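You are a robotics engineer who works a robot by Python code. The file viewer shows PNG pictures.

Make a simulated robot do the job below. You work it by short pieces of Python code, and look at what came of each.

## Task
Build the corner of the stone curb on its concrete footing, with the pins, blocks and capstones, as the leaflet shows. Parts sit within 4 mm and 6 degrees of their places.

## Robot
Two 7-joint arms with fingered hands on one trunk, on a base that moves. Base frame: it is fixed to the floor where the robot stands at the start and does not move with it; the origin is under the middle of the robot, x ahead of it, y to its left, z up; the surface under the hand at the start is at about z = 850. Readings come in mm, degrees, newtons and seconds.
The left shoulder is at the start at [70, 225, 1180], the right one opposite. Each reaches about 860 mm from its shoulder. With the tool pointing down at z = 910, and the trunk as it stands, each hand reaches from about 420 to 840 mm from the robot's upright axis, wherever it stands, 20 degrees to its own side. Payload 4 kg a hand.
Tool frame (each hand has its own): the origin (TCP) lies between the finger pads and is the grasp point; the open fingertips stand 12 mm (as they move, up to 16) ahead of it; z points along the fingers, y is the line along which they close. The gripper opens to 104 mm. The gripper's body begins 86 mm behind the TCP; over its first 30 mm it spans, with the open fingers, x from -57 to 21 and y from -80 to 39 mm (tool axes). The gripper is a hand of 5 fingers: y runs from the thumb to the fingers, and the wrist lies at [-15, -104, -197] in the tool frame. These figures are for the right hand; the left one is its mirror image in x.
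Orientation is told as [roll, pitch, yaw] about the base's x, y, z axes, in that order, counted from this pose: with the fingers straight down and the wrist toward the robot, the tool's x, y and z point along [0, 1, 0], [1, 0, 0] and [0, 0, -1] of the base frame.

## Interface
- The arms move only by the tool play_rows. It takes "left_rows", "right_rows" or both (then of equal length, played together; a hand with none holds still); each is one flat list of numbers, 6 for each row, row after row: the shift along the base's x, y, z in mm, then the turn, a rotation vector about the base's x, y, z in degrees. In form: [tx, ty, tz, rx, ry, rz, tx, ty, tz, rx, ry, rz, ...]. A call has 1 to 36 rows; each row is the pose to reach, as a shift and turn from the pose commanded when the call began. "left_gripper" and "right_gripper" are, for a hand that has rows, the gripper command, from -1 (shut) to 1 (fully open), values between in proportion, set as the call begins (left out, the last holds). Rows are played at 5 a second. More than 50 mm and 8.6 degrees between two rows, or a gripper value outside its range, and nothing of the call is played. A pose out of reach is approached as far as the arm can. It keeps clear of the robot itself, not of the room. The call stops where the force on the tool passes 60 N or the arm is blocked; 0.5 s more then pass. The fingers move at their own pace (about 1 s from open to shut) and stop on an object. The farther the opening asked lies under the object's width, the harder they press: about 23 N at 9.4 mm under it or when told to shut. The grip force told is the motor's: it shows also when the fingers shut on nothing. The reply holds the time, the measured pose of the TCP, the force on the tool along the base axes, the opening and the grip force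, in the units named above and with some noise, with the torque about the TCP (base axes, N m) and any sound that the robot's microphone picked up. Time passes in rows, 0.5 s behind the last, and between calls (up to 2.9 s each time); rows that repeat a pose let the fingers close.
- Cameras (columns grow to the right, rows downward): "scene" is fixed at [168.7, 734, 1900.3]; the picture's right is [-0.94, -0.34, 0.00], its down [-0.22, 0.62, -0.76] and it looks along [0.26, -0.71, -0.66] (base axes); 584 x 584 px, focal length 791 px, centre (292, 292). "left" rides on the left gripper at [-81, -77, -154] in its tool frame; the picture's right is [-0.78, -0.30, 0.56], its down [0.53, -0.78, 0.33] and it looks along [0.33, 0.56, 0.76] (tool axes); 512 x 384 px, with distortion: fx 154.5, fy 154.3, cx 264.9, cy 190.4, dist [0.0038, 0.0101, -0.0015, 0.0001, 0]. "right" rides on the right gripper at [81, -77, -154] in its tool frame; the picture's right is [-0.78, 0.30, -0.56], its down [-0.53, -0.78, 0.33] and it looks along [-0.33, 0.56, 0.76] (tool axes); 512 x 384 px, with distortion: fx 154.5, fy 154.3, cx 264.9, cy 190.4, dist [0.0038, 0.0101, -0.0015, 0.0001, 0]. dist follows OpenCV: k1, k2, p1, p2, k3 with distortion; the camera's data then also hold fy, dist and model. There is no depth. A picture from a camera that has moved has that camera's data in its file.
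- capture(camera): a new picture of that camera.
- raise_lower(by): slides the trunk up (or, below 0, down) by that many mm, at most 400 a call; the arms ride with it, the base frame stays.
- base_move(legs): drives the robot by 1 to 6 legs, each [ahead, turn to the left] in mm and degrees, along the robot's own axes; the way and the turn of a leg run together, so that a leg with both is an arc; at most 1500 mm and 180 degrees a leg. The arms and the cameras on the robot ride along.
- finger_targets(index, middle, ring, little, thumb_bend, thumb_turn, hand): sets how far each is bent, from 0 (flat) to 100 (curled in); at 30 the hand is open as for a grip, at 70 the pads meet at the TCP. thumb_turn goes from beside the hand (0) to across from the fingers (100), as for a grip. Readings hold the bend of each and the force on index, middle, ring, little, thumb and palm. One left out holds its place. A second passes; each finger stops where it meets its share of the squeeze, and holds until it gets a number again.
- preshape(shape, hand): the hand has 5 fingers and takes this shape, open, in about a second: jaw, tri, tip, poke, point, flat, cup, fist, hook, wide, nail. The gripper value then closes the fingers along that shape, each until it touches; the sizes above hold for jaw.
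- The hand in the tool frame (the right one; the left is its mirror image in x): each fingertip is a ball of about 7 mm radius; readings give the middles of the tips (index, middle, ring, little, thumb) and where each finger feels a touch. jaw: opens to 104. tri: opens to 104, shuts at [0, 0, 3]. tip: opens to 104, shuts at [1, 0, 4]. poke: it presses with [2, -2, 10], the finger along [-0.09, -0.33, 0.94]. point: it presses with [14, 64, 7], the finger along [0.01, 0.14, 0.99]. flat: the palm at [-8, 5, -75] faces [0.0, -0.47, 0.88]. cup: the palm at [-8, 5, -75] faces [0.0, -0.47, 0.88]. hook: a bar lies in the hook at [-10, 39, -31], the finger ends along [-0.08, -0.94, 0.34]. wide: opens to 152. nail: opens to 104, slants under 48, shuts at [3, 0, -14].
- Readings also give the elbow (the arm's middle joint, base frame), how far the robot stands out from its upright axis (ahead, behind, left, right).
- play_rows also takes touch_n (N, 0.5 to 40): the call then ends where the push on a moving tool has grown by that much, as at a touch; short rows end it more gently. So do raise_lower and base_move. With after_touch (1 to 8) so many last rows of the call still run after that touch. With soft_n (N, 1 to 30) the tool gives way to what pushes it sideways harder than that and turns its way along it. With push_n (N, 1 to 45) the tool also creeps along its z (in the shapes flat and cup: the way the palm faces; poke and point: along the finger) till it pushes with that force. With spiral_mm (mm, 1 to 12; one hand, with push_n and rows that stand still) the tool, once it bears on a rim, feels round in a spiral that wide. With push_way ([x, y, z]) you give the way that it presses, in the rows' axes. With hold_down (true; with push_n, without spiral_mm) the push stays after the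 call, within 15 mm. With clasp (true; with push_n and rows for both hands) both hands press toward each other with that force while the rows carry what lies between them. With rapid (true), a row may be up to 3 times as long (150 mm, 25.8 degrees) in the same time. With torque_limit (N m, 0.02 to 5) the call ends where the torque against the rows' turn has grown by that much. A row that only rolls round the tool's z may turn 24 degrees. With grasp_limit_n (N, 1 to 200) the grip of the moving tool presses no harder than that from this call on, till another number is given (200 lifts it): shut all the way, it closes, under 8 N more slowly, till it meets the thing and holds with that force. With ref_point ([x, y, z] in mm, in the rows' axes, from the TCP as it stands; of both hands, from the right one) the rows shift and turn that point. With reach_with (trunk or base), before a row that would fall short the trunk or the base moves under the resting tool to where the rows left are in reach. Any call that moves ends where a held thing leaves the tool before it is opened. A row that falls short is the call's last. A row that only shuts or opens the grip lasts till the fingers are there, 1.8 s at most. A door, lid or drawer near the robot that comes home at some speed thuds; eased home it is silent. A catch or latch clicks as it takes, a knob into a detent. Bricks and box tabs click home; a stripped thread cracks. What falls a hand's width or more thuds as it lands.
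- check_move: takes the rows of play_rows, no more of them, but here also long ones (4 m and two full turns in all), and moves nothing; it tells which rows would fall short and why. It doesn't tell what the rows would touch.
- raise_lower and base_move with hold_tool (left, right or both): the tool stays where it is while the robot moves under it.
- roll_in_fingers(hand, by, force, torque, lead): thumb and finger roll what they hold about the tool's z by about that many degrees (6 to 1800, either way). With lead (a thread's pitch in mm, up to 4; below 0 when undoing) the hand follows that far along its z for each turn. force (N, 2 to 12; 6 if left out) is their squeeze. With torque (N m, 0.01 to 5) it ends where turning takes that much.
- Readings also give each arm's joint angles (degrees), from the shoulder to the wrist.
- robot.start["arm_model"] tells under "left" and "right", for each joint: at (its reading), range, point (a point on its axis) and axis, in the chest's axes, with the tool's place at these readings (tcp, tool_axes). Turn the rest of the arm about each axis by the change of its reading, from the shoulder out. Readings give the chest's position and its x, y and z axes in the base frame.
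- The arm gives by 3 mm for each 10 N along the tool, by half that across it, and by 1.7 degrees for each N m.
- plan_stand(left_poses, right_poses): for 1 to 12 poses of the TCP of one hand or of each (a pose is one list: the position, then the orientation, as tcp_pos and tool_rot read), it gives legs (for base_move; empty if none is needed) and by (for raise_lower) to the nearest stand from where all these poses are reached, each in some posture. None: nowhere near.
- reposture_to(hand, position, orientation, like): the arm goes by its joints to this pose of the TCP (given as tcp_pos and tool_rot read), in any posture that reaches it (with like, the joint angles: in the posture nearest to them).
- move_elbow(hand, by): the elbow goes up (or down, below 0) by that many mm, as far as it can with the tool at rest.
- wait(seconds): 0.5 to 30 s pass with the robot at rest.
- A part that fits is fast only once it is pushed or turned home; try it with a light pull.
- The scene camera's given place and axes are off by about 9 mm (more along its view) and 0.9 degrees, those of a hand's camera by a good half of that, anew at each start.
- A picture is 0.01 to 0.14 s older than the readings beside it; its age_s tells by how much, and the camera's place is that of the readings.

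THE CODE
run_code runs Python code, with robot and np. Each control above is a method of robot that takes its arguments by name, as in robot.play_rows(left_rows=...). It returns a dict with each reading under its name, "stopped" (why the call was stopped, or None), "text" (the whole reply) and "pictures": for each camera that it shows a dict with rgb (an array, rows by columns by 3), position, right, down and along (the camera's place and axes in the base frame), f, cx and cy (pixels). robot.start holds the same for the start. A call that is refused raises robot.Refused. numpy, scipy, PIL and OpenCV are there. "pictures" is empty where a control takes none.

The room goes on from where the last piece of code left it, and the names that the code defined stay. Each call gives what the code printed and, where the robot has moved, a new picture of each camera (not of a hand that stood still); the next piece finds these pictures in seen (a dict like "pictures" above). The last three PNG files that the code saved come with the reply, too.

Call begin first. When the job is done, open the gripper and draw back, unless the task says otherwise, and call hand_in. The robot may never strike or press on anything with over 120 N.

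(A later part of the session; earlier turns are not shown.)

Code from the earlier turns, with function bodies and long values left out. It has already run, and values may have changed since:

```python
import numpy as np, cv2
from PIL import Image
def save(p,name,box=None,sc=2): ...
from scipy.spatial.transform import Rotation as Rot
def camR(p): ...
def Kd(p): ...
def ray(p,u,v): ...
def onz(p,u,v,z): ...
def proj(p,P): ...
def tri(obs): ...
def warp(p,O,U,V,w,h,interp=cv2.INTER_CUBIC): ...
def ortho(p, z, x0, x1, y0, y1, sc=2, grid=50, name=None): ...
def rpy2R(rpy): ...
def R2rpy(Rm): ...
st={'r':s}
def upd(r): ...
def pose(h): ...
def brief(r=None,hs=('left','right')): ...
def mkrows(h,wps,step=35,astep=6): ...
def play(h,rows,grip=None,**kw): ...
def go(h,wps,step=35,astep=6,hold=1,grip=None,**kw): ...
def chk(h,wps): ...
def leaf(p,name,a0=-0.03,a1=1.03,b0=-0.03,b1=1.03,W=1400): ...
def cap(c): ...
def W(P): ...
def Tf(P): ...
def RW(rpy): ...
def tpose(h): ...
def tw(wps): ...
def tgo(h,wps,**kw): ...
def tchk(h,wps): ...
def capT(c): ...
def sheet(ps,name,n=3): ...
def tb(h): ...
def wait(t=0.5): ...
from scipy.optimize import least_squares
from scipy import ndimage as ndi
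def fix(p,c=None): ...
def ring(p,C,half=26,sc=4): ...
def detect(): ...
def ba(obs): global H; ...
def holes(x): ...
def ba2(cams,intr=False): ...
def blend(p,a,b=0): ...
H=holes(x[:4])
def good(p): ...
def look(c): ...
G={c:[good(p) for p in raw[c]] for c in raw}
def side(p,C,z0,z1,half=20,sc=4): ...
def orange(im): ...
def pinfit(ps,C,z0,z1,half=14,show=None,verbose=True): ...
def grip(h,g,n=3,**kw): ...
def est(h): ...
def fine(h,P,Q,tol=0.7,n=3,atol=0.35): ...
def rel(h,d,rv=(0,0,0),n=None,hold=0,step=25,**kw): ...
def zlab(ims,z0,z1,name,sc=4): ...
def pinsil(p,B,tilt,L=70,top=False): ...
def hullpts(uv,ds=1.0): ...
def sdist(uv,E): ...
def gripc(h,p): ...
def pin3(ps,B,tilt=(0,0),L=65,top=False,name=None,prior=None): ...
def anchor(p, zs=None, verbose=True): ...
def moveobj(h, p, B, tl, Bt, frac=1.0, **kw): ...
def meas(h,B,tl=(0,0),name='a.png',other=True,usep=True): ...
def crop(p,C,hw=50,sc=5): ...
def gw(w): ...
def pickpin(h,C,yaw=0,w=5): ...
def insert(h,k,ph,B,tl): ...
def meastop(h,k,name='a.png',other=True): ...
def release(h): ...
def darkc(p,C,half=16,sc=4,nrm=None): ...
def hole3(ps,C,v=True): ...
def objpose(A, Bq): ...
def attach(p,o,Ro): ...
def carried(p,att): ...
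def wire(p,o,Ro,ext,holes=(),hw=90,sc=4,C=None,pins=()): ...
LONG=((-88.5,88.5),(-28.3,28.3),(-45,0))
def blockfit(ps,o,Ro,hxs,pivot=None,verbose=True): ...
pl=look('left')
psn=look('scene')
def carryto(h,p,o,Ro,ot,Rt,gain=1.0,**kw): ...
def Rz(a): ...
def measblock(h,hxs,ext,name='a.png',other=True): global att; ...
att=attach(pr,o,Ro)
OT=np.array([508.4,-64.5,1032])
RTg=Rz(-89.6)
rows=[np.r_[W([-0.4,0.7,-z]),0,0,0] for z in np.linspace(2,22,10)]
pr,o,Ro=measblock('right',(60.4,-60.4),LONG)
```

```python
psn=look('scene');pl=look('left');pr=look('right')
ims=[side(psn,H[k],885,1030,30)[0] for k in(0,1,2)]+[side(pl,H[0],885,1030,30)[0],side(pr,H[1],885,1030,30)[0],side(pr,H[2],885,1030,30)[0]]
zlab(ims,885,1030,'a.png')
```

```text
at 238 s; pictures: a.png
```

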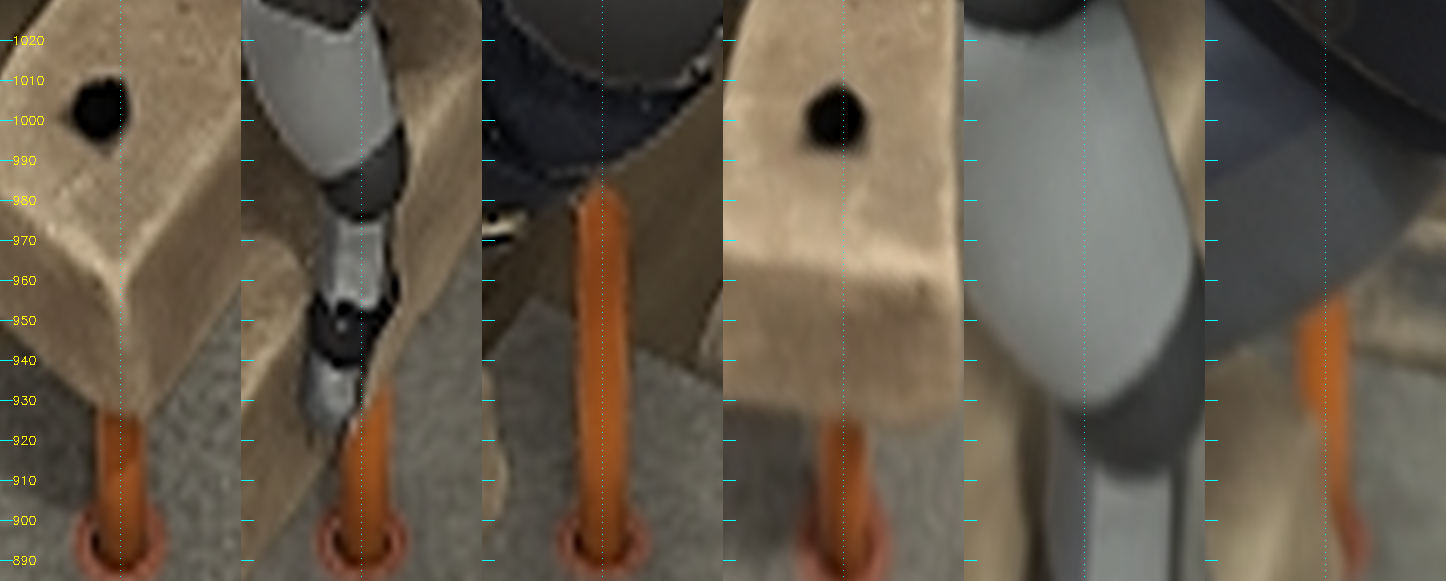

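```python
carryto('right',pr,o,Ro,[508.6,-64.8,1034],Rz(-89.8),n=7,hold=0); tb('right')
rel('right',[0,0,55],n=3,hold=1); tb('right')
pr,o,Ro=measblock('right',(60.4,-60.4),LONG)
psn=look('scene');pl=look('left')
ims=[side(psn,H[k],885,1030,30)[0] for k in(0,1,2)]+[side(pl,H[0],885,1030,30)[0],side(pl,H[1],885,1030,30)[0],side(pr,H[0],885,1030,30)[0],side(pr,H[1],885,1030,30)[0]]
zlab(ims,885,1030,'b.png')
```

```text
t 239.4 right [ 508.7  -68.7 1018.8] [11.8 -0.4  2.2] F [-1.1  1.  -9.3] T [0.01, -0.04, -0.05] w 47.0 g 22.1 ff [10.4, 7.9, 1.9, 1.8, 22.1, 0.0] q [77, 19, -74, 106, 46, -87, 81] ch 1201.7 
    right_touch [[5.6, 28.1, 4.1], [-10.0, 27.8, 3.7], [-28.0, 27.2, 0.2], [-43.4, 27.1, -11.7], [0.1, -30.5, 2.9]]
t 240.9 right [ 511.2  -67.4 1076.2] [11.8 -0.4  2.2] F [ 0.1  0.4 -9.3] T [-0.02, -0.04, -0.02] w 47.0 g 22.2 ff [10.4, 7.6, 2.0, 1.8, 21.8, 0.1] q [82, 18, -69, 104, 51, -91, 79] ch 1201.7 
    right_touch [[5.9, 28.0, 4.1], [-11.3, 27.7, 3.0], [-28.5, 26.4, -0.8], [-42.1, 27.5, -12.2], [0.5, -31.2, 2.9]]
obs [('r', -60.4), ('l', 60.4), ('l', -60.4), ('s', -60.4)] res px [-0.2, 0.4, 0.0, -0.0, -0.7, -0.1, -0.4, 0.1] 
 o [ 509.7  -66.  1088.7] corr [-0.6 -1.2 -0.4  1.6  0.   0.6] axis [0.017, -1.0, -0.025]
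 bottom holes [[510.9, -125.2, 1042.2], [508.9, -4.5, 1045.2]] eul [  0.2   1.4 -89. ]
at 241 s; pictures: scene, right, a.png, b.png
```

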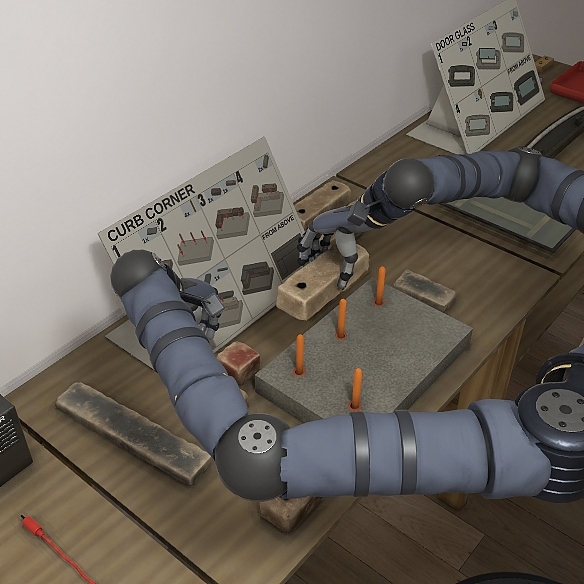

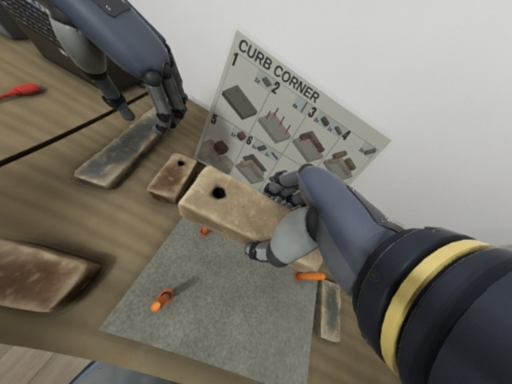

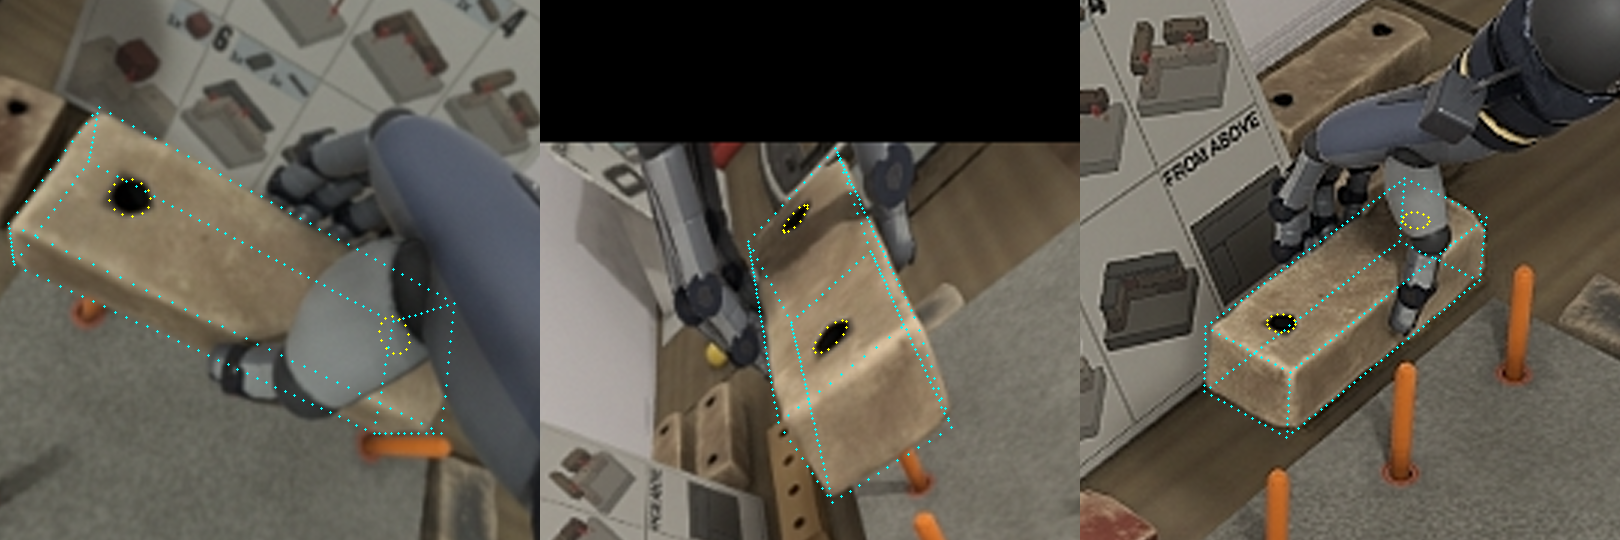

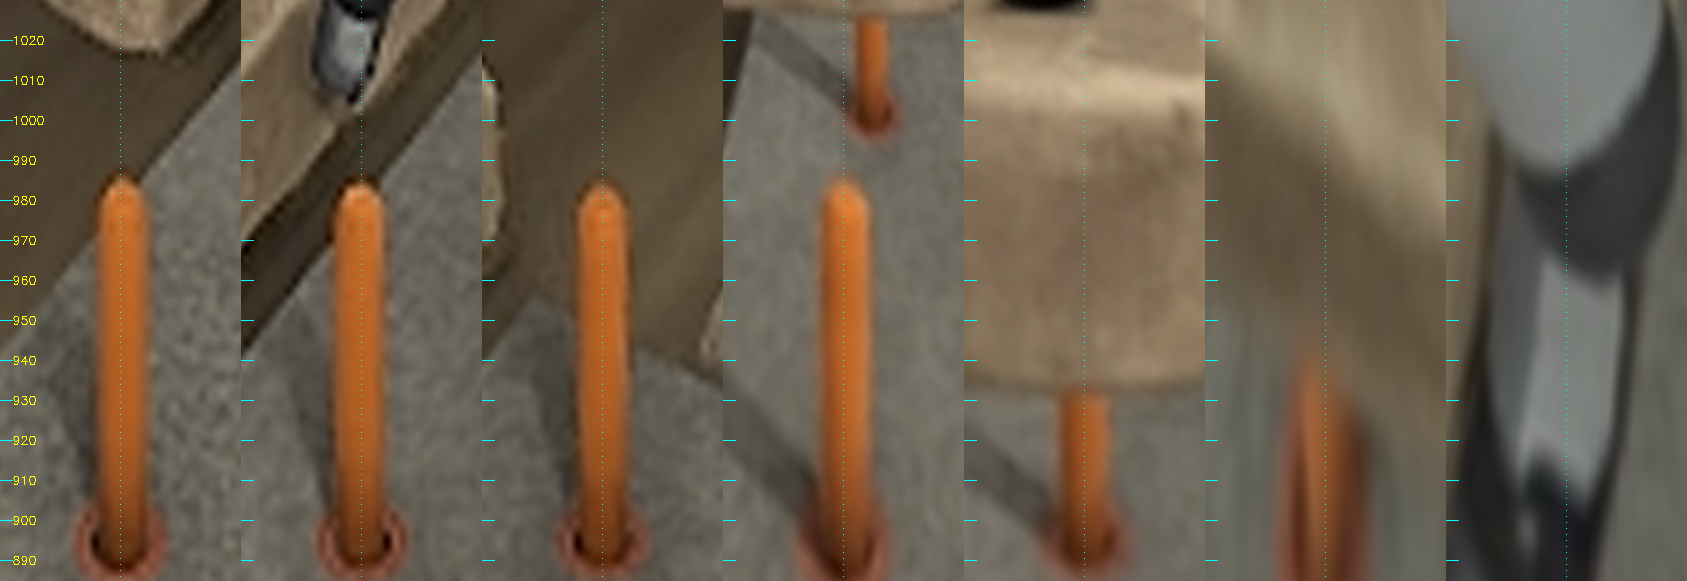

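```python
def approach(h,ph,o,Ro,XY,Rt,zs,hxs,ext,other=True,tol=1.2):
    for i,z in enumerate(zs):
        carryto(h,ph,o,Ro,[XY[0],XY[1],z],Rt,gain=1.0 if i<2 else 0.85,hold=1,step=15)
        ph,o,Ro=measblock(h,hxs,ext,other=other)
    for i in range(4):
        e=max(np.linalg.norm((o+Ro@[hx,0,-45]-np.r_[XY,0]-Rt@[hx,0,0])[:2]) for hx in hxs)
        print('err',round(e,2))
        if e<tol: break
        carryto(h,ph,o,Ro,[XY[0],XY[1],max(o[2]-0.5,zs[-1]-0.5)],Rt,gain=0.7,hold=1)
        ph,o,Ro=measblock(h,hxs,ext,other=other)
    return ph,o,Ro,e
pr,o,Ro,e=approach('right',pr,o,Ro,[508.2,-64.6],Rz(-89.6),[1042,1034,1029.5],(60.4,-60.4),LONG)
if e<1.5:
    rel('right',[0,0,-9],n=6,touch_n=1.3); tb('right')
    pr,o,Ro=measblock('right',(60.4,-60.4),LONG)
```

```text
obs [('r', -60.4), ('l', 60.4), ('l', -60.4), ('s', -60.4)] res px [-0.1, 0.2, 0.1, -0.0, -0.3, -0.1, -0.1, 0.1] 
 o [ 506.9  -63.7 1041.4] corr [ 0.5  0.   0.8 -0.3 -0.   0.2] axis [0.009, -1.0, -0.004]
 bottom holes [[507.3, -123.9, 996.1], [506.3, -3.1, 996.6]] eul [ -0.1   0.2 -89.5]
obs [('r', -60.4), ('l', 60.4), ('l', -60.4), ('s', -60.4)] res px [-0.1, 0.1, -0.0, 0.0, -0.2, -0.1, -0.0, 0.1] 
 o [ 508.8  -64.5 1033.2] corr [-0.3 -0.1 -0.1 -0.2 -0.  -0. ] axis [0.01, -1.0, 0.006]
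 bottom holes [[509.6, -125.1, 988.6], [508.4, -4.4, 987.9]] eul [  0.3  -0.3 -89.4]
obs [('r', -60.4), ('l', 60.4), ('l', -60.4), ('s', -60.4)] res px [0.0, -0.1, 0.0, -0.0, -0.0, -0.1, 0.1, 0.1] 
 o [ 508.4  -64.2 1029.9] corr [ 0.6  0.2 -0.2 -0.  -0.  -0.1] axis [0.005, -1.0, 0.004]
 bottom holes [[508.6, -124.8, 985.2], [508.0, -4.0, 984.7]] eul [ -0.1  -0.3 -89.7]
err 0.3
t 245.5 right [ 507.1  -67.2 1006.6] [10.6  0.   1.4] F [ -0.5  -0.8 -10.5] T [-0.04, -0.01, 0.01] w 47.0 g 22.5 ff [10.5, 7.7, 1.9, 1.7, 22.0, 0.1] q [77, 18, -75, 105, 45, -88, 82] ch 1199.7 
    right_touch [[5.9, 27.7, 4.1], [-10.8, 28.5, 3.9], [-27.8, 27.5, -0.4], [-41.9, 27.6, -12.2], [0.2, -31.4, 3.1]]
obs [('r', -60.4), ('l', 60.4), ('l', -60.4), ('s', -60.4)] res px [-0.2, 0.2, -0.1, 0.0, -0.5, 0.0, -0.1, -0.1] 
 o [ 506.6  -65.9 1020.1] corr [-0.9 -0.2 -0.2 -0.  -0.  -0.1] axis [0.003, -1.0, 0.004]
 bottom holes [[506.7, -126.5, 975.4], [506.4, -5.7, 974.8]] eul [ -0.1  -0.3 -89.9]
at 245 s; pictures: scene, right, a.png
```

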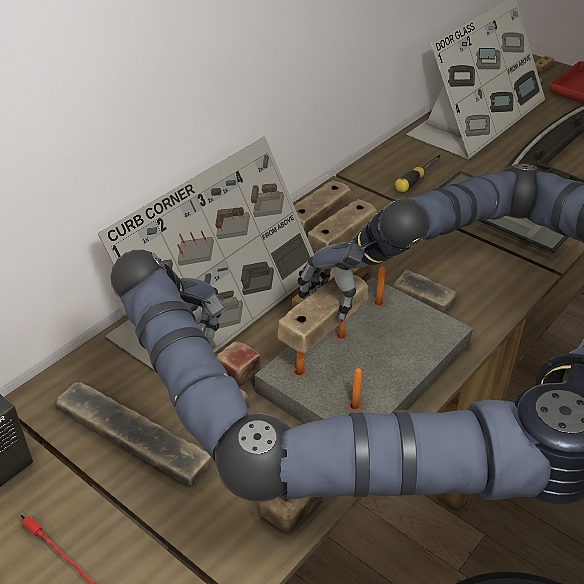

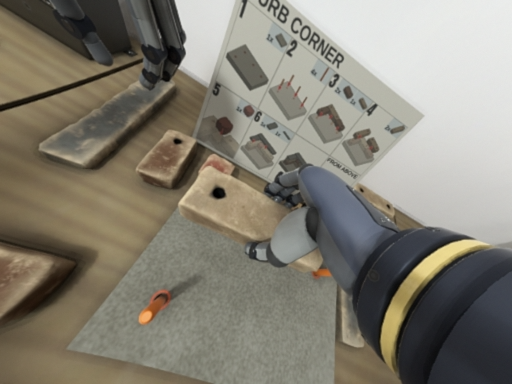

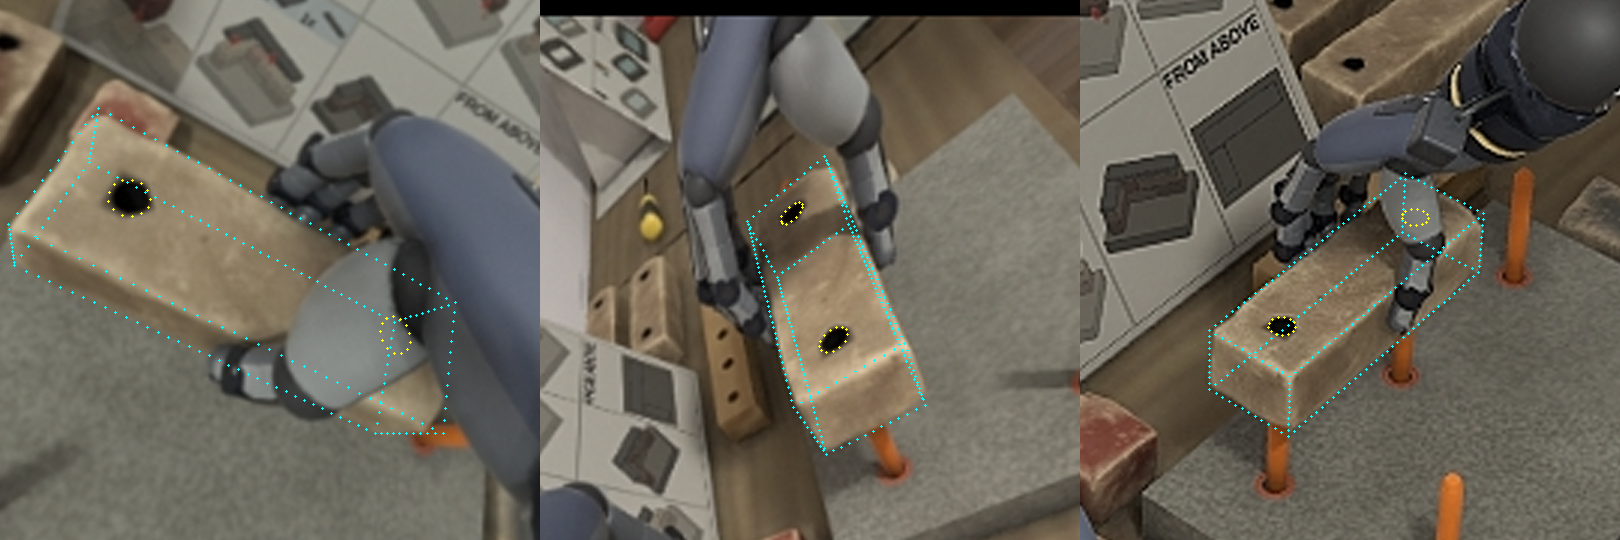

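```python
def lower(h,ph,o,Ro,XY,Rt,zs,hxs,ext,other=True,tn=2.5):
    for z in zs:
        r=carryto(h,ph,o,Ro,[XY[0],XY[1],z],Rt,gain=1.0,step=4,touch_n=tn); tb(h)
        ph,o,Ro=measblock(h,hxs,ext,other=other)
        if r['stopped'] or abs(Ro[2,0])>0.04: break
    return ph,o,Ro
pr,o,Ro=lower('right',pr,o,Ro,[508.5,-64.4],Rz(-89.85),[1008,988,965,946],(60.4,-60.4),LONG)
```

```text
t 246.6 right [509.1 -66.1 994.7] [10.6  0.   1.4] F [  0.    0.5 -10.5] T [0.04, -0.06, 0.05] w 47.3 g 22.8 ff [10.7, 7.8, 2.5, 1.6, 22.5, 0.1] q [76, 18, -76, 104, 44, -86, 82] ch 1199.7 
    right_touch [[6.0, 27.5, 4.1], [-11.3, 28.3, 3.1], [-26.8, 27.6, 0.6], [-42.6, 27.2, -12.2], [1.0, -30.3, 3.3]]
obs [('r', -60.4), ('l', 60.4), ('l', -60.4), ('s', -60.4)] res px [-0.1, 0.2, -0.0, 0.1, -0.3, -0.1, -0.1, 0.0] 
 o [ 508.2  -64.3 1008.7] corr [ 0.2 -0.   0.8  0.1 -0.  -0.5] axis [-0.006, -1.0, 0.003]
 bottom holes [[507.7, -124.8, 963.9], [508.5, -4.0, 963.5]] eul [ -0.1  -0.2 -90.4]
t 248.2 right [511.4 -66.4 975.3] [10.7 -0.2  1.8] F [ -0.   -0.2 -10.3] T [0.01, -0.06, -0.02] w 46.7 g 22.5 ff [10.7, 7.0, 2.5, 1.8, 22.0, 0.0] q [74, 19, -77, 104, 42, -84, 82] ch 1199.8 
    right_touch [[5.6, 28.0, 3.1], [-10.7, 27.9, 4.5], [-27.3, 26.6, 1.2], [-42.6, 26.4, -12.1], [0.2, -29.8, 3.2]]
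obs [('r', -60.4), ('l', 60.4), ('l', -60.4), ('s', -60.4)] res px [-0.3, 1.3, -0.0, 0.0, -0.5, -0.0, -0.2, -0.4] 
 o [510.8 -64.7 989.5] corr [ 0.1  0.3 -0.2  0.5  0.  -0.2] axis [-0.003, -1.0, -0.006]
 bottom holes [[510.7, -124.8, 944.1], [511.1, -4.0, 944.9]] eul [  0.1   0.4 -90.2]
t 250.0 right [509.5 -66.6 949.8] [10.7 -0.2  1.8] F [ -0.2   1.1 -11. ] T [0.01, -0.03, -0.02] w 47.1 g 20.8 ff [10.5, 7.0, 2.3, 1.7, 21.6, 0.1] q [71, 19, -79, 104, 39, -82, 83] ch 1199.8 
    right_touch [[5.7, 27.7, 4.2], [-10.7, 27.6, 4.6], [-26.7, 26.3, 0.0], [-41.7, 26.5, -11.6], [-1.2, -29.7, 2.8]]
obs [] res px [] 
 o [507.6 -65.3 963.5] corr [0. 0. 0. 0. 0. 0.] axis [-0.003, -1.0, -0.006]
 bottom holes [[507.5, -125.4, 918.1], [507.9, -4.6, 918.8]] eul [  0.1   0.4 -90.2]
t 251.5 right [508.7 -66.1 931.2] [10.3 -0.2  2.3] F [ -0.3   0.5 -10. ] T [-0.04, 0.01, 0.01] w 47.1 g 20.6 ff [10.4, 7.0, 2.5, 1.8, 21.5, 0.0] q [70, 19, -80, 103, 37, -80, 83] ch 1199.9 
    right_touch [[6.1, 27.5, 3.5], [-10.5, 27.6, 3.7], [-26.3, 27.2, 1.2], [-42.2, 27.5, -12.3], [-1.1, -30.0, 2.6]]
obs [('l', -60.4)] res px [4.3, -1.4] 
 o [508.1 -64.3 944.8] corr [ 0.  0.  0. -0. -0.  0.] axis [0.006, -1.0, 0.001]
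 bottom holes [[508.5, -124.7, 899.9], [507.9, -3.9, 899.8]] eul [  0.1  -0.  -89.7]
at 251 s; pictures: scene, right, a.png
```

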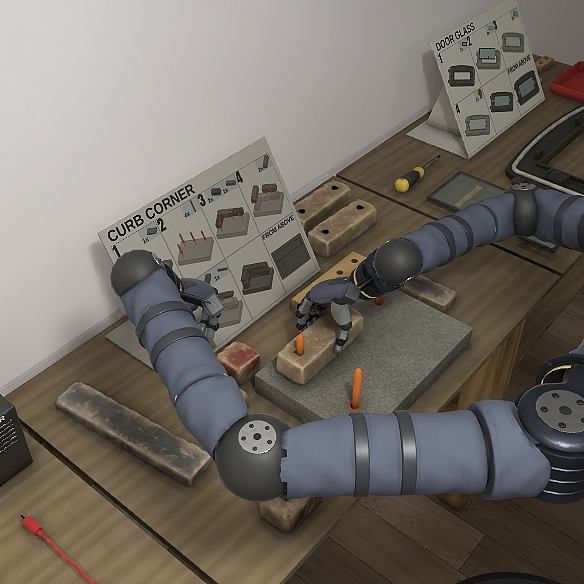

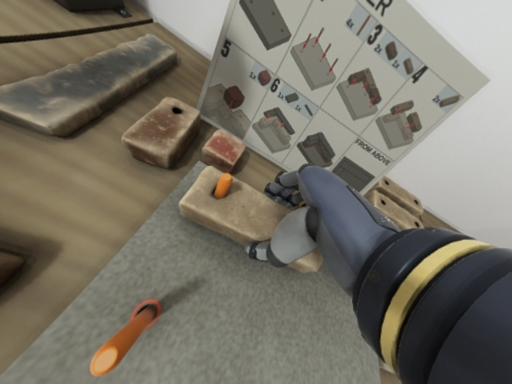

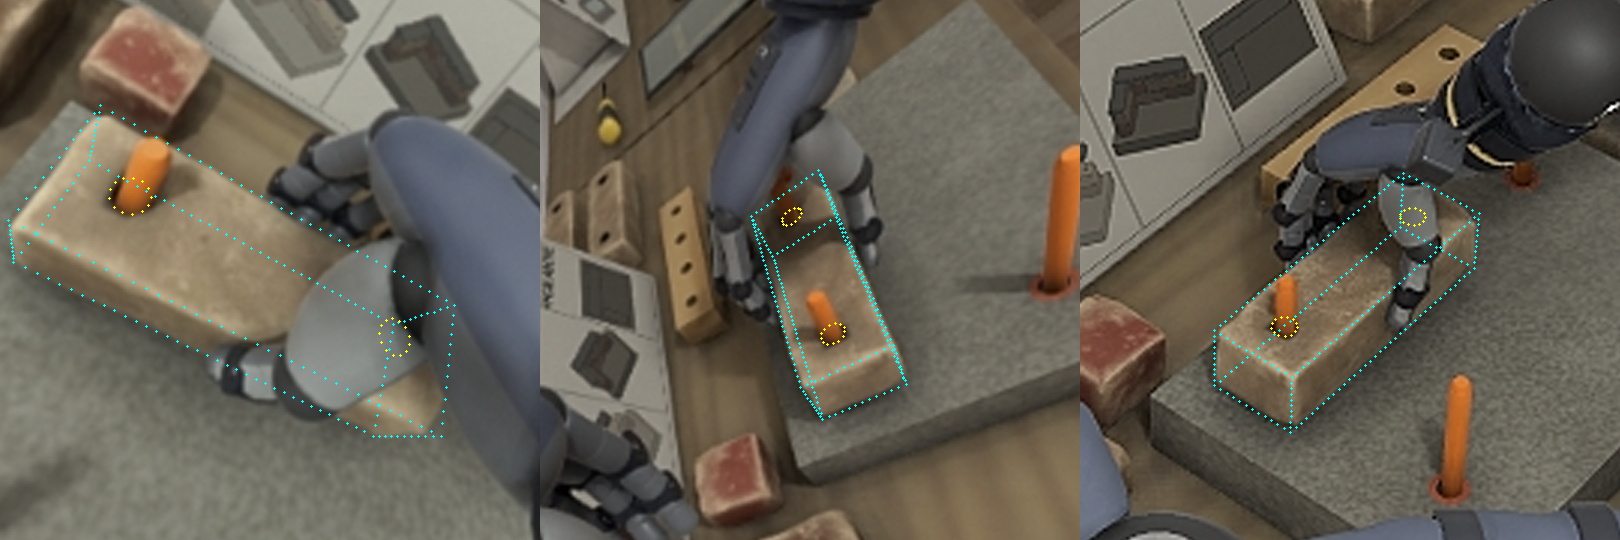

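```python
rel('right',[0.3,0,-11],n=9,touch_n=8,hold=1); wait(); tb('right')
ph=look('right');print(carried(ph,att)[0])
if st['r']['right_mean force'][2]>-4:
    grip('right',gw(60),n=3);grip('right',gw(84),n=3);tb('right')
    rel('right',[0,0,85],n=6);tb('right')
    tgo('right',[([490,-200,1060],[0,0,0])])
    pr=look('right');pl=look('left');psn=look('scene')
    ims=[ortho(p,940,440,580,-180,60,sc=3,grid=20) for p in(pr,psn)];Image.fromarray(np.vstack(ims)).save('b.png')
    for k in range(4): Tp,tl=pin3([pr,pl,psn],H[k]+[0,0,86],[0,0],top=True,L=35 if k<2 else 75)
```

```text
STOPPED stopped in row 10 (right hand): the force on the tool changed by as much as was asked; the commanded pose now lies on the row's line, as far along as the tool got
t 254.5 right [510.7 -64.7 927.7] [10.2 -0.4  2.2] F ('m', [-1.1, -0.9, -6.2]) T [0.02, -0.03, -0.02] w 47.1 g 21.0 ff [10.1, 6.8, 2.1, 2.0, 22.5, 0.0] q [69, 19, -81, 102, 36, -80, 83] ch 1199.0 
    right_touch [[6.0, 28.2, 3.3], [-11.6, 26.6, 3.9], [-26.9, 26.3, 1.3], [-43.1, 26.1, -11.5], [-1.4, -31.2, 3.3]]
[509.3 -63.3 941. ]
at 254 s; pictures: scene, right
```

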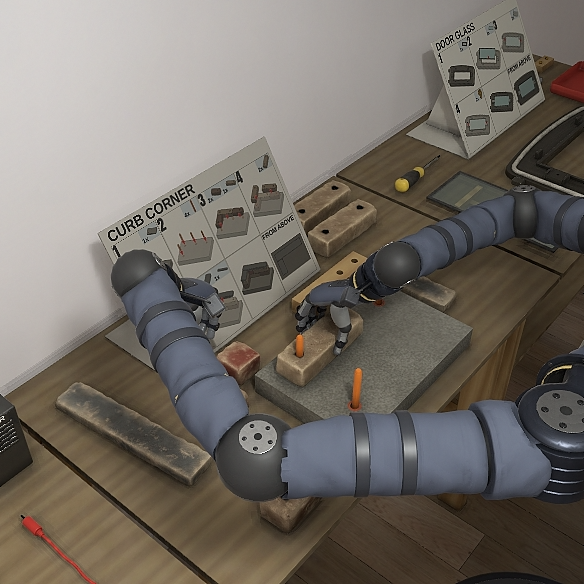

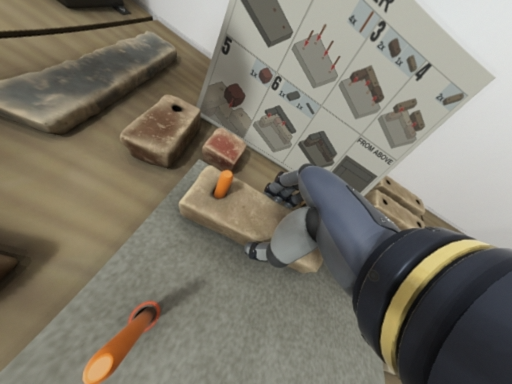

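```python
rel('right',[-0.5,-0.5,-2],n=2,hold=2); tb('right')
grip('right',gw(60),n=3);grip('right',gw(84),n=3);tb('right')
rel('right',[0,0,85],n=6);tb('right')
tgo('right',[([490,-200,1060],[0,0,0])])
pr=look('right');pl=look('left');psn=look('scene')
ims=[ortho(p,940,440,580,-180,60,sc=3,grid=20) for p in(pr,psn)];Image.fromarray(np.vstack(ims)).save('b.png')
for k in range(4): Tp,tl=pin3([pr,pl,psn],H[k]+[0,0,86],[0,0],top=True,L=35 if k<2 else 75)
```

```text
t 255.3 right [511.  -64.7 927.5] [10.2 -0.5  2.2] F ('m', [0.6, 0.6, -3.4]) T [-0.02, -0.04, 0.06] w 47.1 g 21.5 ff [10.7, 7.3, 2.6, 2.2, 21.7, 0.1] q [69, 19, -81, 102, 36, -80, 83] ch 1199.0 
    right_touch [[6.2, 28.5, 3.9], [-11.6, 27.8, 4.0], [-27.0, 27.5, 1.6], [-42.7, 26.2, -12.0], [0.3, -31.4, 3.0]]
t 259.6 right [510.6 -65.5 924.9] [10.2 -0.4  2.2] F ('m', [0.1, -0.3, 0.1]) T [-0.03, -0.02, -0.02] w 85.0 g 0.1 ff [0.0, 0.1, 0.0, 0.0, 0.1, 0.0] q [69, 19, -81, 102, 36, -80, 83] ch 1199.0 
t 261.2 right [ 510.8  -66.8 1008.1] [10.2 -0.4  2.2] F [-1.  -0.5  0.1] T [-0.01, 0.03, -0.01] w 85.0 g 0.1 ff [0.0, 0.1, 0.0, 0.1, 0.0, 0.0] q [77, 18, -75, 104, 45, -87, 80] ch 1198.5 
pin end [508.9, -5.3, 980.2] tilt [0.6, 1.4] n [41, 32, 35] rms px 0.23
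pin end [509.4, -124.2, 980.6] tilt [-0.0, 0.2] n [25, 33, 35] rms px 0.15
pin end [509.2, -244.0, 979.9] tilt [-0.1, 0.5] n [45, 62, 65] rms px 0.24
pin end [388.2, -6.3, 979.8] tilt [-0.3, -0.2] n [50, 86, 68] rms px 0.23
at 263 s; pictures: scene, right, b.png
```

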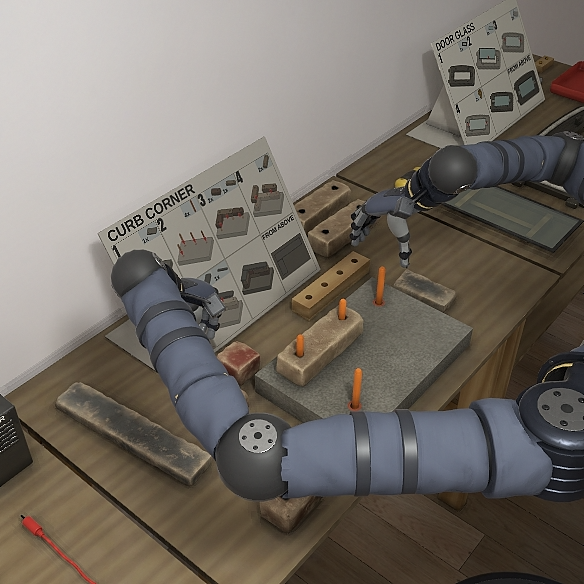

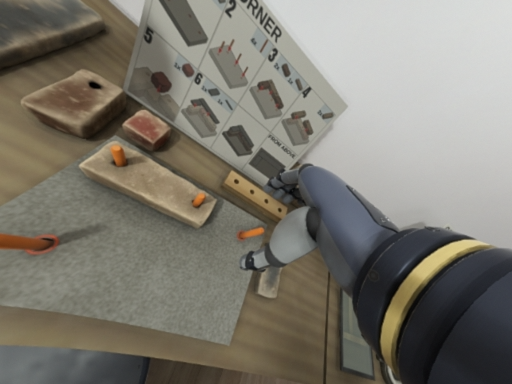

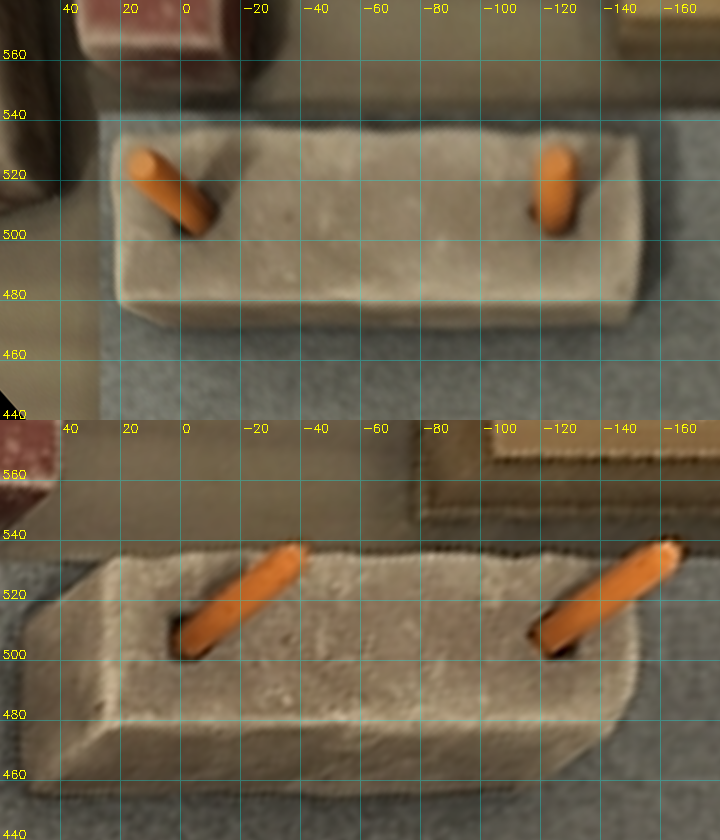

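```python
tgo('right',[([480,-380,1060],[0,0,0])])
LV=[]
for P,Q in [([640,130,1000],[0,0,-90]),([660,250,990],[0,0,-45]),([600,330,990],[0,0,0]),([470,260,990],[0,0,0]),([430,130,1020],[0,0,-90])]:
    tgo('left',[(P,Q)],hold=2);tb('left');LV.append(look('left'))
sheet(LV,'a.png')
ims=[ortho(p,895,310,800,-10,320,sc=1.5) for p in(LV[0],LV[1],LV[3])];Image.fromarray(np.hstack(ims)).save('c.png')
print('B -180');tchk('left',[([362,172,1000],[0,0,-135]),([362,172,1000],[0,0,-180]),([362,172,879],[0,0,-180])])
print('B 0->90');tchk('left',[([362,172,1000],[0,0,0]),([362,172,879],[0,0,0]),([362,172,1030],[0,0,0]),([418,-4,1030],[0,0,90]),([418,-4,924],[0,0,90])])
print('A 90');tchk('left',[([595,125,1000],[0,0,0]),([595,125,1000],[0,0,97]),([595,125,879],[0,0,97])])
print('A -90->-180');tchk('left',[([595,125,1000],[0,0,-83]),([595,125,879],[0,0,-83]),([595,125,1030],[0,0,-83]),([509,-214,1030],[0,0,-180]),([509,-214,924],[0,0,-180])])
print('R A');tchk('right',[([595,125,1030],[0,0,97]),([595,125,879],[0,0,97])]);
```

```text
t 266.5 left [ 642.3  131.4 1002. ] [  0.    0.2 -90. ] F ('m', [-0.0, 0.1, -0.1]) T [0.02, 0.01, 0.0] w 25.9 g 0.0 ff [0.0, 0.1, 0.0, 0.1, 0.0, 0.0] q [87, 25, -79, 30, 117, -89, -85] ch 1205.0 
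t 268.7 left [658.7 249.4 989.6] [ -0.1   0.  -45.2] F ('m', [-0.1, -0.0, -0.1]) T [-0.02, -0.02, 0.04] w 25.9 g 0.0 ff [0.1, 0.0, 0.1, 0.1, 0.0, 0.1] q [85, 46, -83, 50, 111, -63, -47] ch 1202.3 
t 270.8 left [601.  330.7 990.1] [ 0.1 -0.3  0.3] F ('m', [-0.2, 0.1, 0.1]) T [-0.01, -0.03, 0.0] w 25.9 g 0.0 ff [0.0, 0.1, 0.0, 0.0, 0.1, 0.1] q [89, 66, -92, 82, 77, -52, 22] ch 1202.3 
t 272.5 left [468.7 262.2 988. ] [ 0.1  0.3 -0.1] F ('m', [-0.2, 0.1, -0.2]) T [0.01, -0.05, 0.01] w 25.9 g 0.1 ff [0.0, 0.0, 0.1, 0.0, 0.0, 0.0] q [87, 82, -90, 118, 64, -59, 44] ch 1202.3 
t 276.2 left [ 431.3  129.3 1022.6] [  0.3   0.  -90. ] F ('m', [0.0, 0.1, 0.4]) T [-0.03, 0.01, 0.01] w 25.9 g 0.0 ff [0.0, 0.1, 0.0, 0.0, 0.0, 0.0] q [84, 66, -80, 105, 118, -72, -54] ch 1204.3 
B -180
every row is in reach
left fingertips at the last pose, as now bent (base frame): [[381.0, 48.0, 874.0], [375.0, 32.0, 874.0], [370.0, 17.0, 878.0], [362.0, 4.0, 890.0], [417.0, 28.0, 875.0]]
B 0->90
left hand would fall short: row 5, 6, 8, 9, 10, 11 (row 5: joint 4 at its end (1 is at the shoulder); short by 7.0 mm and 6.0 degrees; another posture of the arm reaches the last pose; with reach_with the robot looks for a place from which the rows are in reach)
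left fingertips at the last pose, as now bent (base frame): [[403.0, -132.0, 919.0], [387.0, -126.0, 919.0], [372.0, -121.0, 923.0], [359.0, -113.0, 935.0], [383.0, -169.0, 920.0]]
A 90
left hand would fall short: row 10, 11, 12 (row 10: joint 6 at its end (1 is at the shoulder); short by 2.0 mm and 128.0 degrees; another posture of the arm reaches the last pose; with reach_with the robot looks for a place from which the rows are in reach)
left fingertips at the last pose, as now bent (base frame): [[611.0, -70.0, 874.0], [595.0, -66.0, 874.0], [579.0, -63.0, 878.0], [565.0, -56.0, 890.0], [596.0, -109.0, 875.0]]
A -90->-180
left hand would fall short: row 11, 12 (row 11: joint 6 at its end (1 is at the shoulder); short by 70.0 mm and 19.0 degrees; no clear posture reaches the last pose from here; it does with the base 100.0 mm ahead and 0.0 to the left; it does with the tool turned by [-10.0, -28.0, 0.0] degrees about the base axes; with reach_with the robot looks for a place from which the rows are in reach)
left fingertips at the last pose, as now bent (base frame): [[387.0, -365.0, 919.0], [381.0, -381.0, 919.0], [376.0, -396.0, 923.0], [368.0, -409.0, 935.0], [424.0, -385.0, 920.0]]
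R A
right hand would fall short: row 5, 6, 7 (row 5: the arm is stretched; short by 46.0 mm and 8.0 degrees; no clear posture reaches the last pose from here; it does with the base 200.0 mm ahead and 0.0 to the left and the trunk moved by -150.0; with reach_with the robot looks for a place from which the rows are in reach)
right fingertips at the last pose, as now bent (base frame): [[607.0, -41.0, 874.0], [624.0, -44.0, 875.0], [640.0, -47.0, 878.0], [655.0, -50.0, 894.0], [591.0, -139.0, 876.0]]
at 276 s; pictures: scene, right, left, a.png, c.png
```

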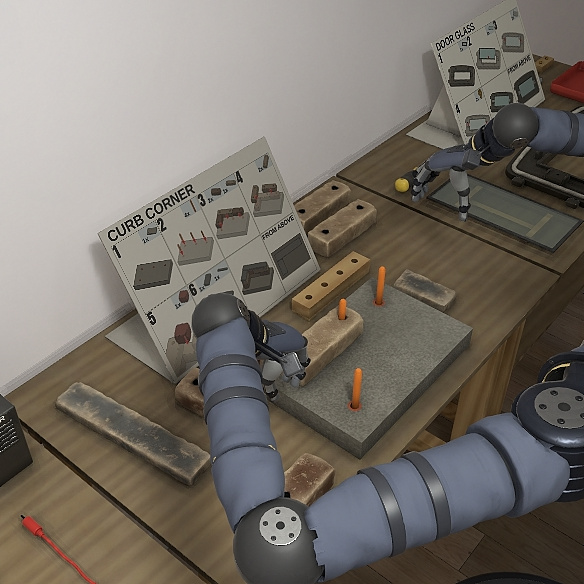

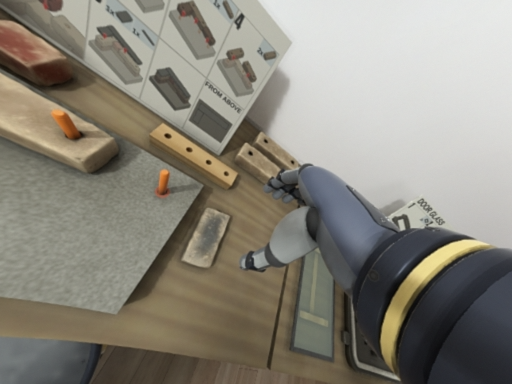

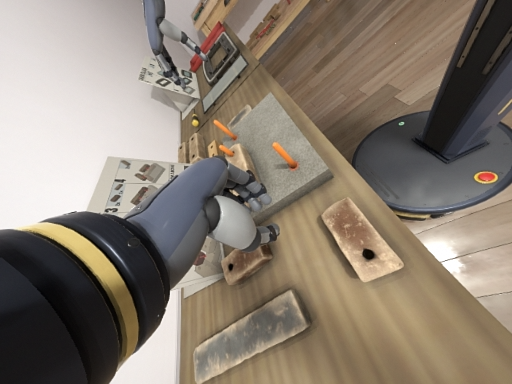

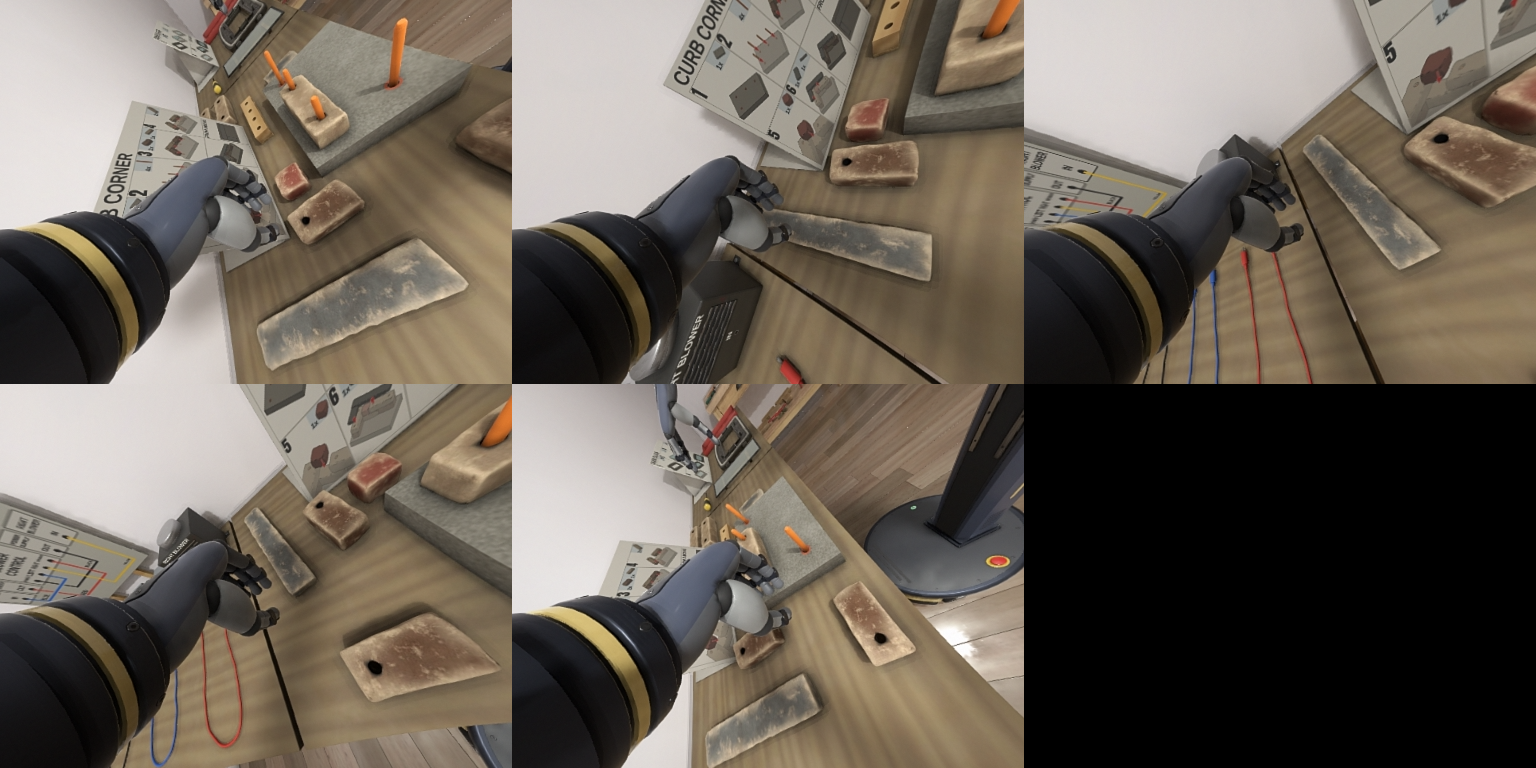

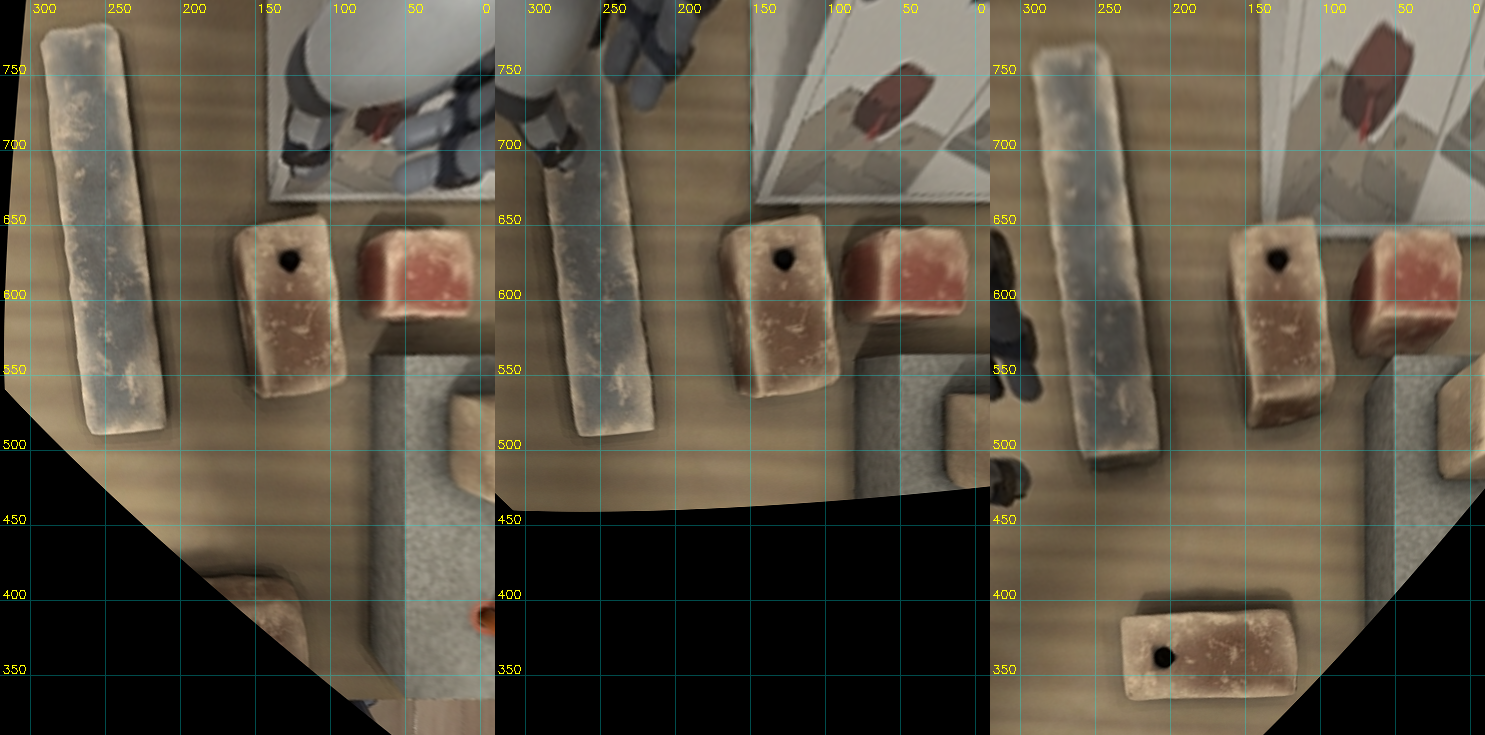

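```python
def rectfit(ps,z,c,ang,L,Wd,name=None,rng=5,verbose=True,sides=(1,1,1,1)):
    # fit a rectangle to the outer silhouette in ortho views (edge where brightness drops outward)
    x=np.array([c[0],c[1],ang,L,Wd],float)
    for it,rg in enumerate((rng,3,2.5)):
        E=[]
        Rm=Rz(x[2])
        for p in ps:
            g=p['rgb'].astype(float);g=g[...,0]*.5+g[...,2]*.5
            for si,(ax,sg) in enumerate([(0,1),(0,-1),(1,1),(1,-1)]):
                if not sides[si]: continue
                hl=(x[3],x[4])[ax]/2;ho=(x[4],x[3])[ax]/2
                n=Rm[:,ax]*sg;tv=Rm[:,1-ax]
                t=np.arange(-ho+7,ho-7,2.);dd=np.arange(-rg,rg+.01,.25)
                P=np.r_[x[:2],z]+t[:,None,None]*tv+(hl+dd)[None,:,None]*n
                uv=proj(p,P);v=ndi.map_coordinates(g,[uv[...,1],uv[...,0]],order=3);gr=-np.gradient(v,axis=1)*4
                j=gr.argmax(1);ok=(gr.max(1)>4)&(j>0)&(j<len(dd)-1)&(uv.min((1,2))>1)&(uv[...,0].max(1)<g.shape[1]-2)&(uv[...,1].max(1)<g.shape[0]-2)
                for i in np.where(ok)[0]: E.append((ax,sg,P[i,j[i],0],P[i,j[i],1]))
        E=np.array(E)
        def res(y):
            q=(E[:,2:4]-y[:2])@Rz(y[2])[:2,:2];ax=E[:,0].astype(int)
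            return np.r_[(q[np.arange(len(q)),ax]*E[:,1]-y[3:5][ax]/2)/0.7,(y-x)/[5,5,5,3,3]]
        x=least_squares(res,x,loss='cauchy').x
    if verbose: print('rect',np.round(x,1).tolist(),'n',[int(((E[:,0]==a)&(E[:,1]==sg)).sum()) for a,sg in[(0,1),(0,-1),(1,1),(1,-1)]])
    if name is not None:
        ims=[]
        for p in ps:
            Rm=Rz(x[2]);sc=3;hw=int(x[3]/2+20);hh=int(x[4]/2+20)
            im=warp(p,np.r_[x[:2],z]-Rm[:,0]*hw+Rm[:,1]*hh,Rm[:,0]/sc,-Rm[:,1]/sc,2*hw*sc,2*hh*sc).copy()
            a=np.round([(hw-x[3]/2)*sc,(hh-x[4]/2)*sc,(hw+x[3]/2)*sc,(hh+x[4]/2)*sc]).astype(int)
            for yy in a[[1,3]]: im[yy,a[0]:a[2]:4]=(0,255,255)
            for xx in a[[0,2]]: im[a[1]:a[3]:4,xx]=(0,255,255)
            ims.append(im)
        im=np.vstack(ims)
        if name: Image.fromarray(im).save(name)
        return x,im
    return x
psn=look('scene')
hB=hole3(LV[3:]+[G['left'][10],G['left'][0],psn],[362,204,895]);hA=hole3(LV+[G['left'][10]],[627,127,895])
rB,i1=rectfit([LV[3],LV[4]],894,[363,174],91,116,56,name='a.png')
rA,i2=rectfit([LV[0],LV[3]],894,[597,124],7,116,56,name='b.png')
rR,i3=rectfit([LV[0],G['right'][7]],894,[620,34],0,56,56,name='c.png')
```

```text
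[361.7 204.5 894.3] 4 maxerr 0.5
[627.1 128.1 895.4] 6 maxerr 0.5
rect [363.2, 174.5, 91.9, 116.5, 57.3] n [44, 38, 104, 104]
rect [595.3, 124.2, 8.9, 116.3, 58.0] n [42, 38, 102, 103]
rect [618.0, 32.8, -0.8, 57.7, 58.2] n [46, 45, 40, 42]
at 276 s; pictures: a.png, b.png, c.png
```

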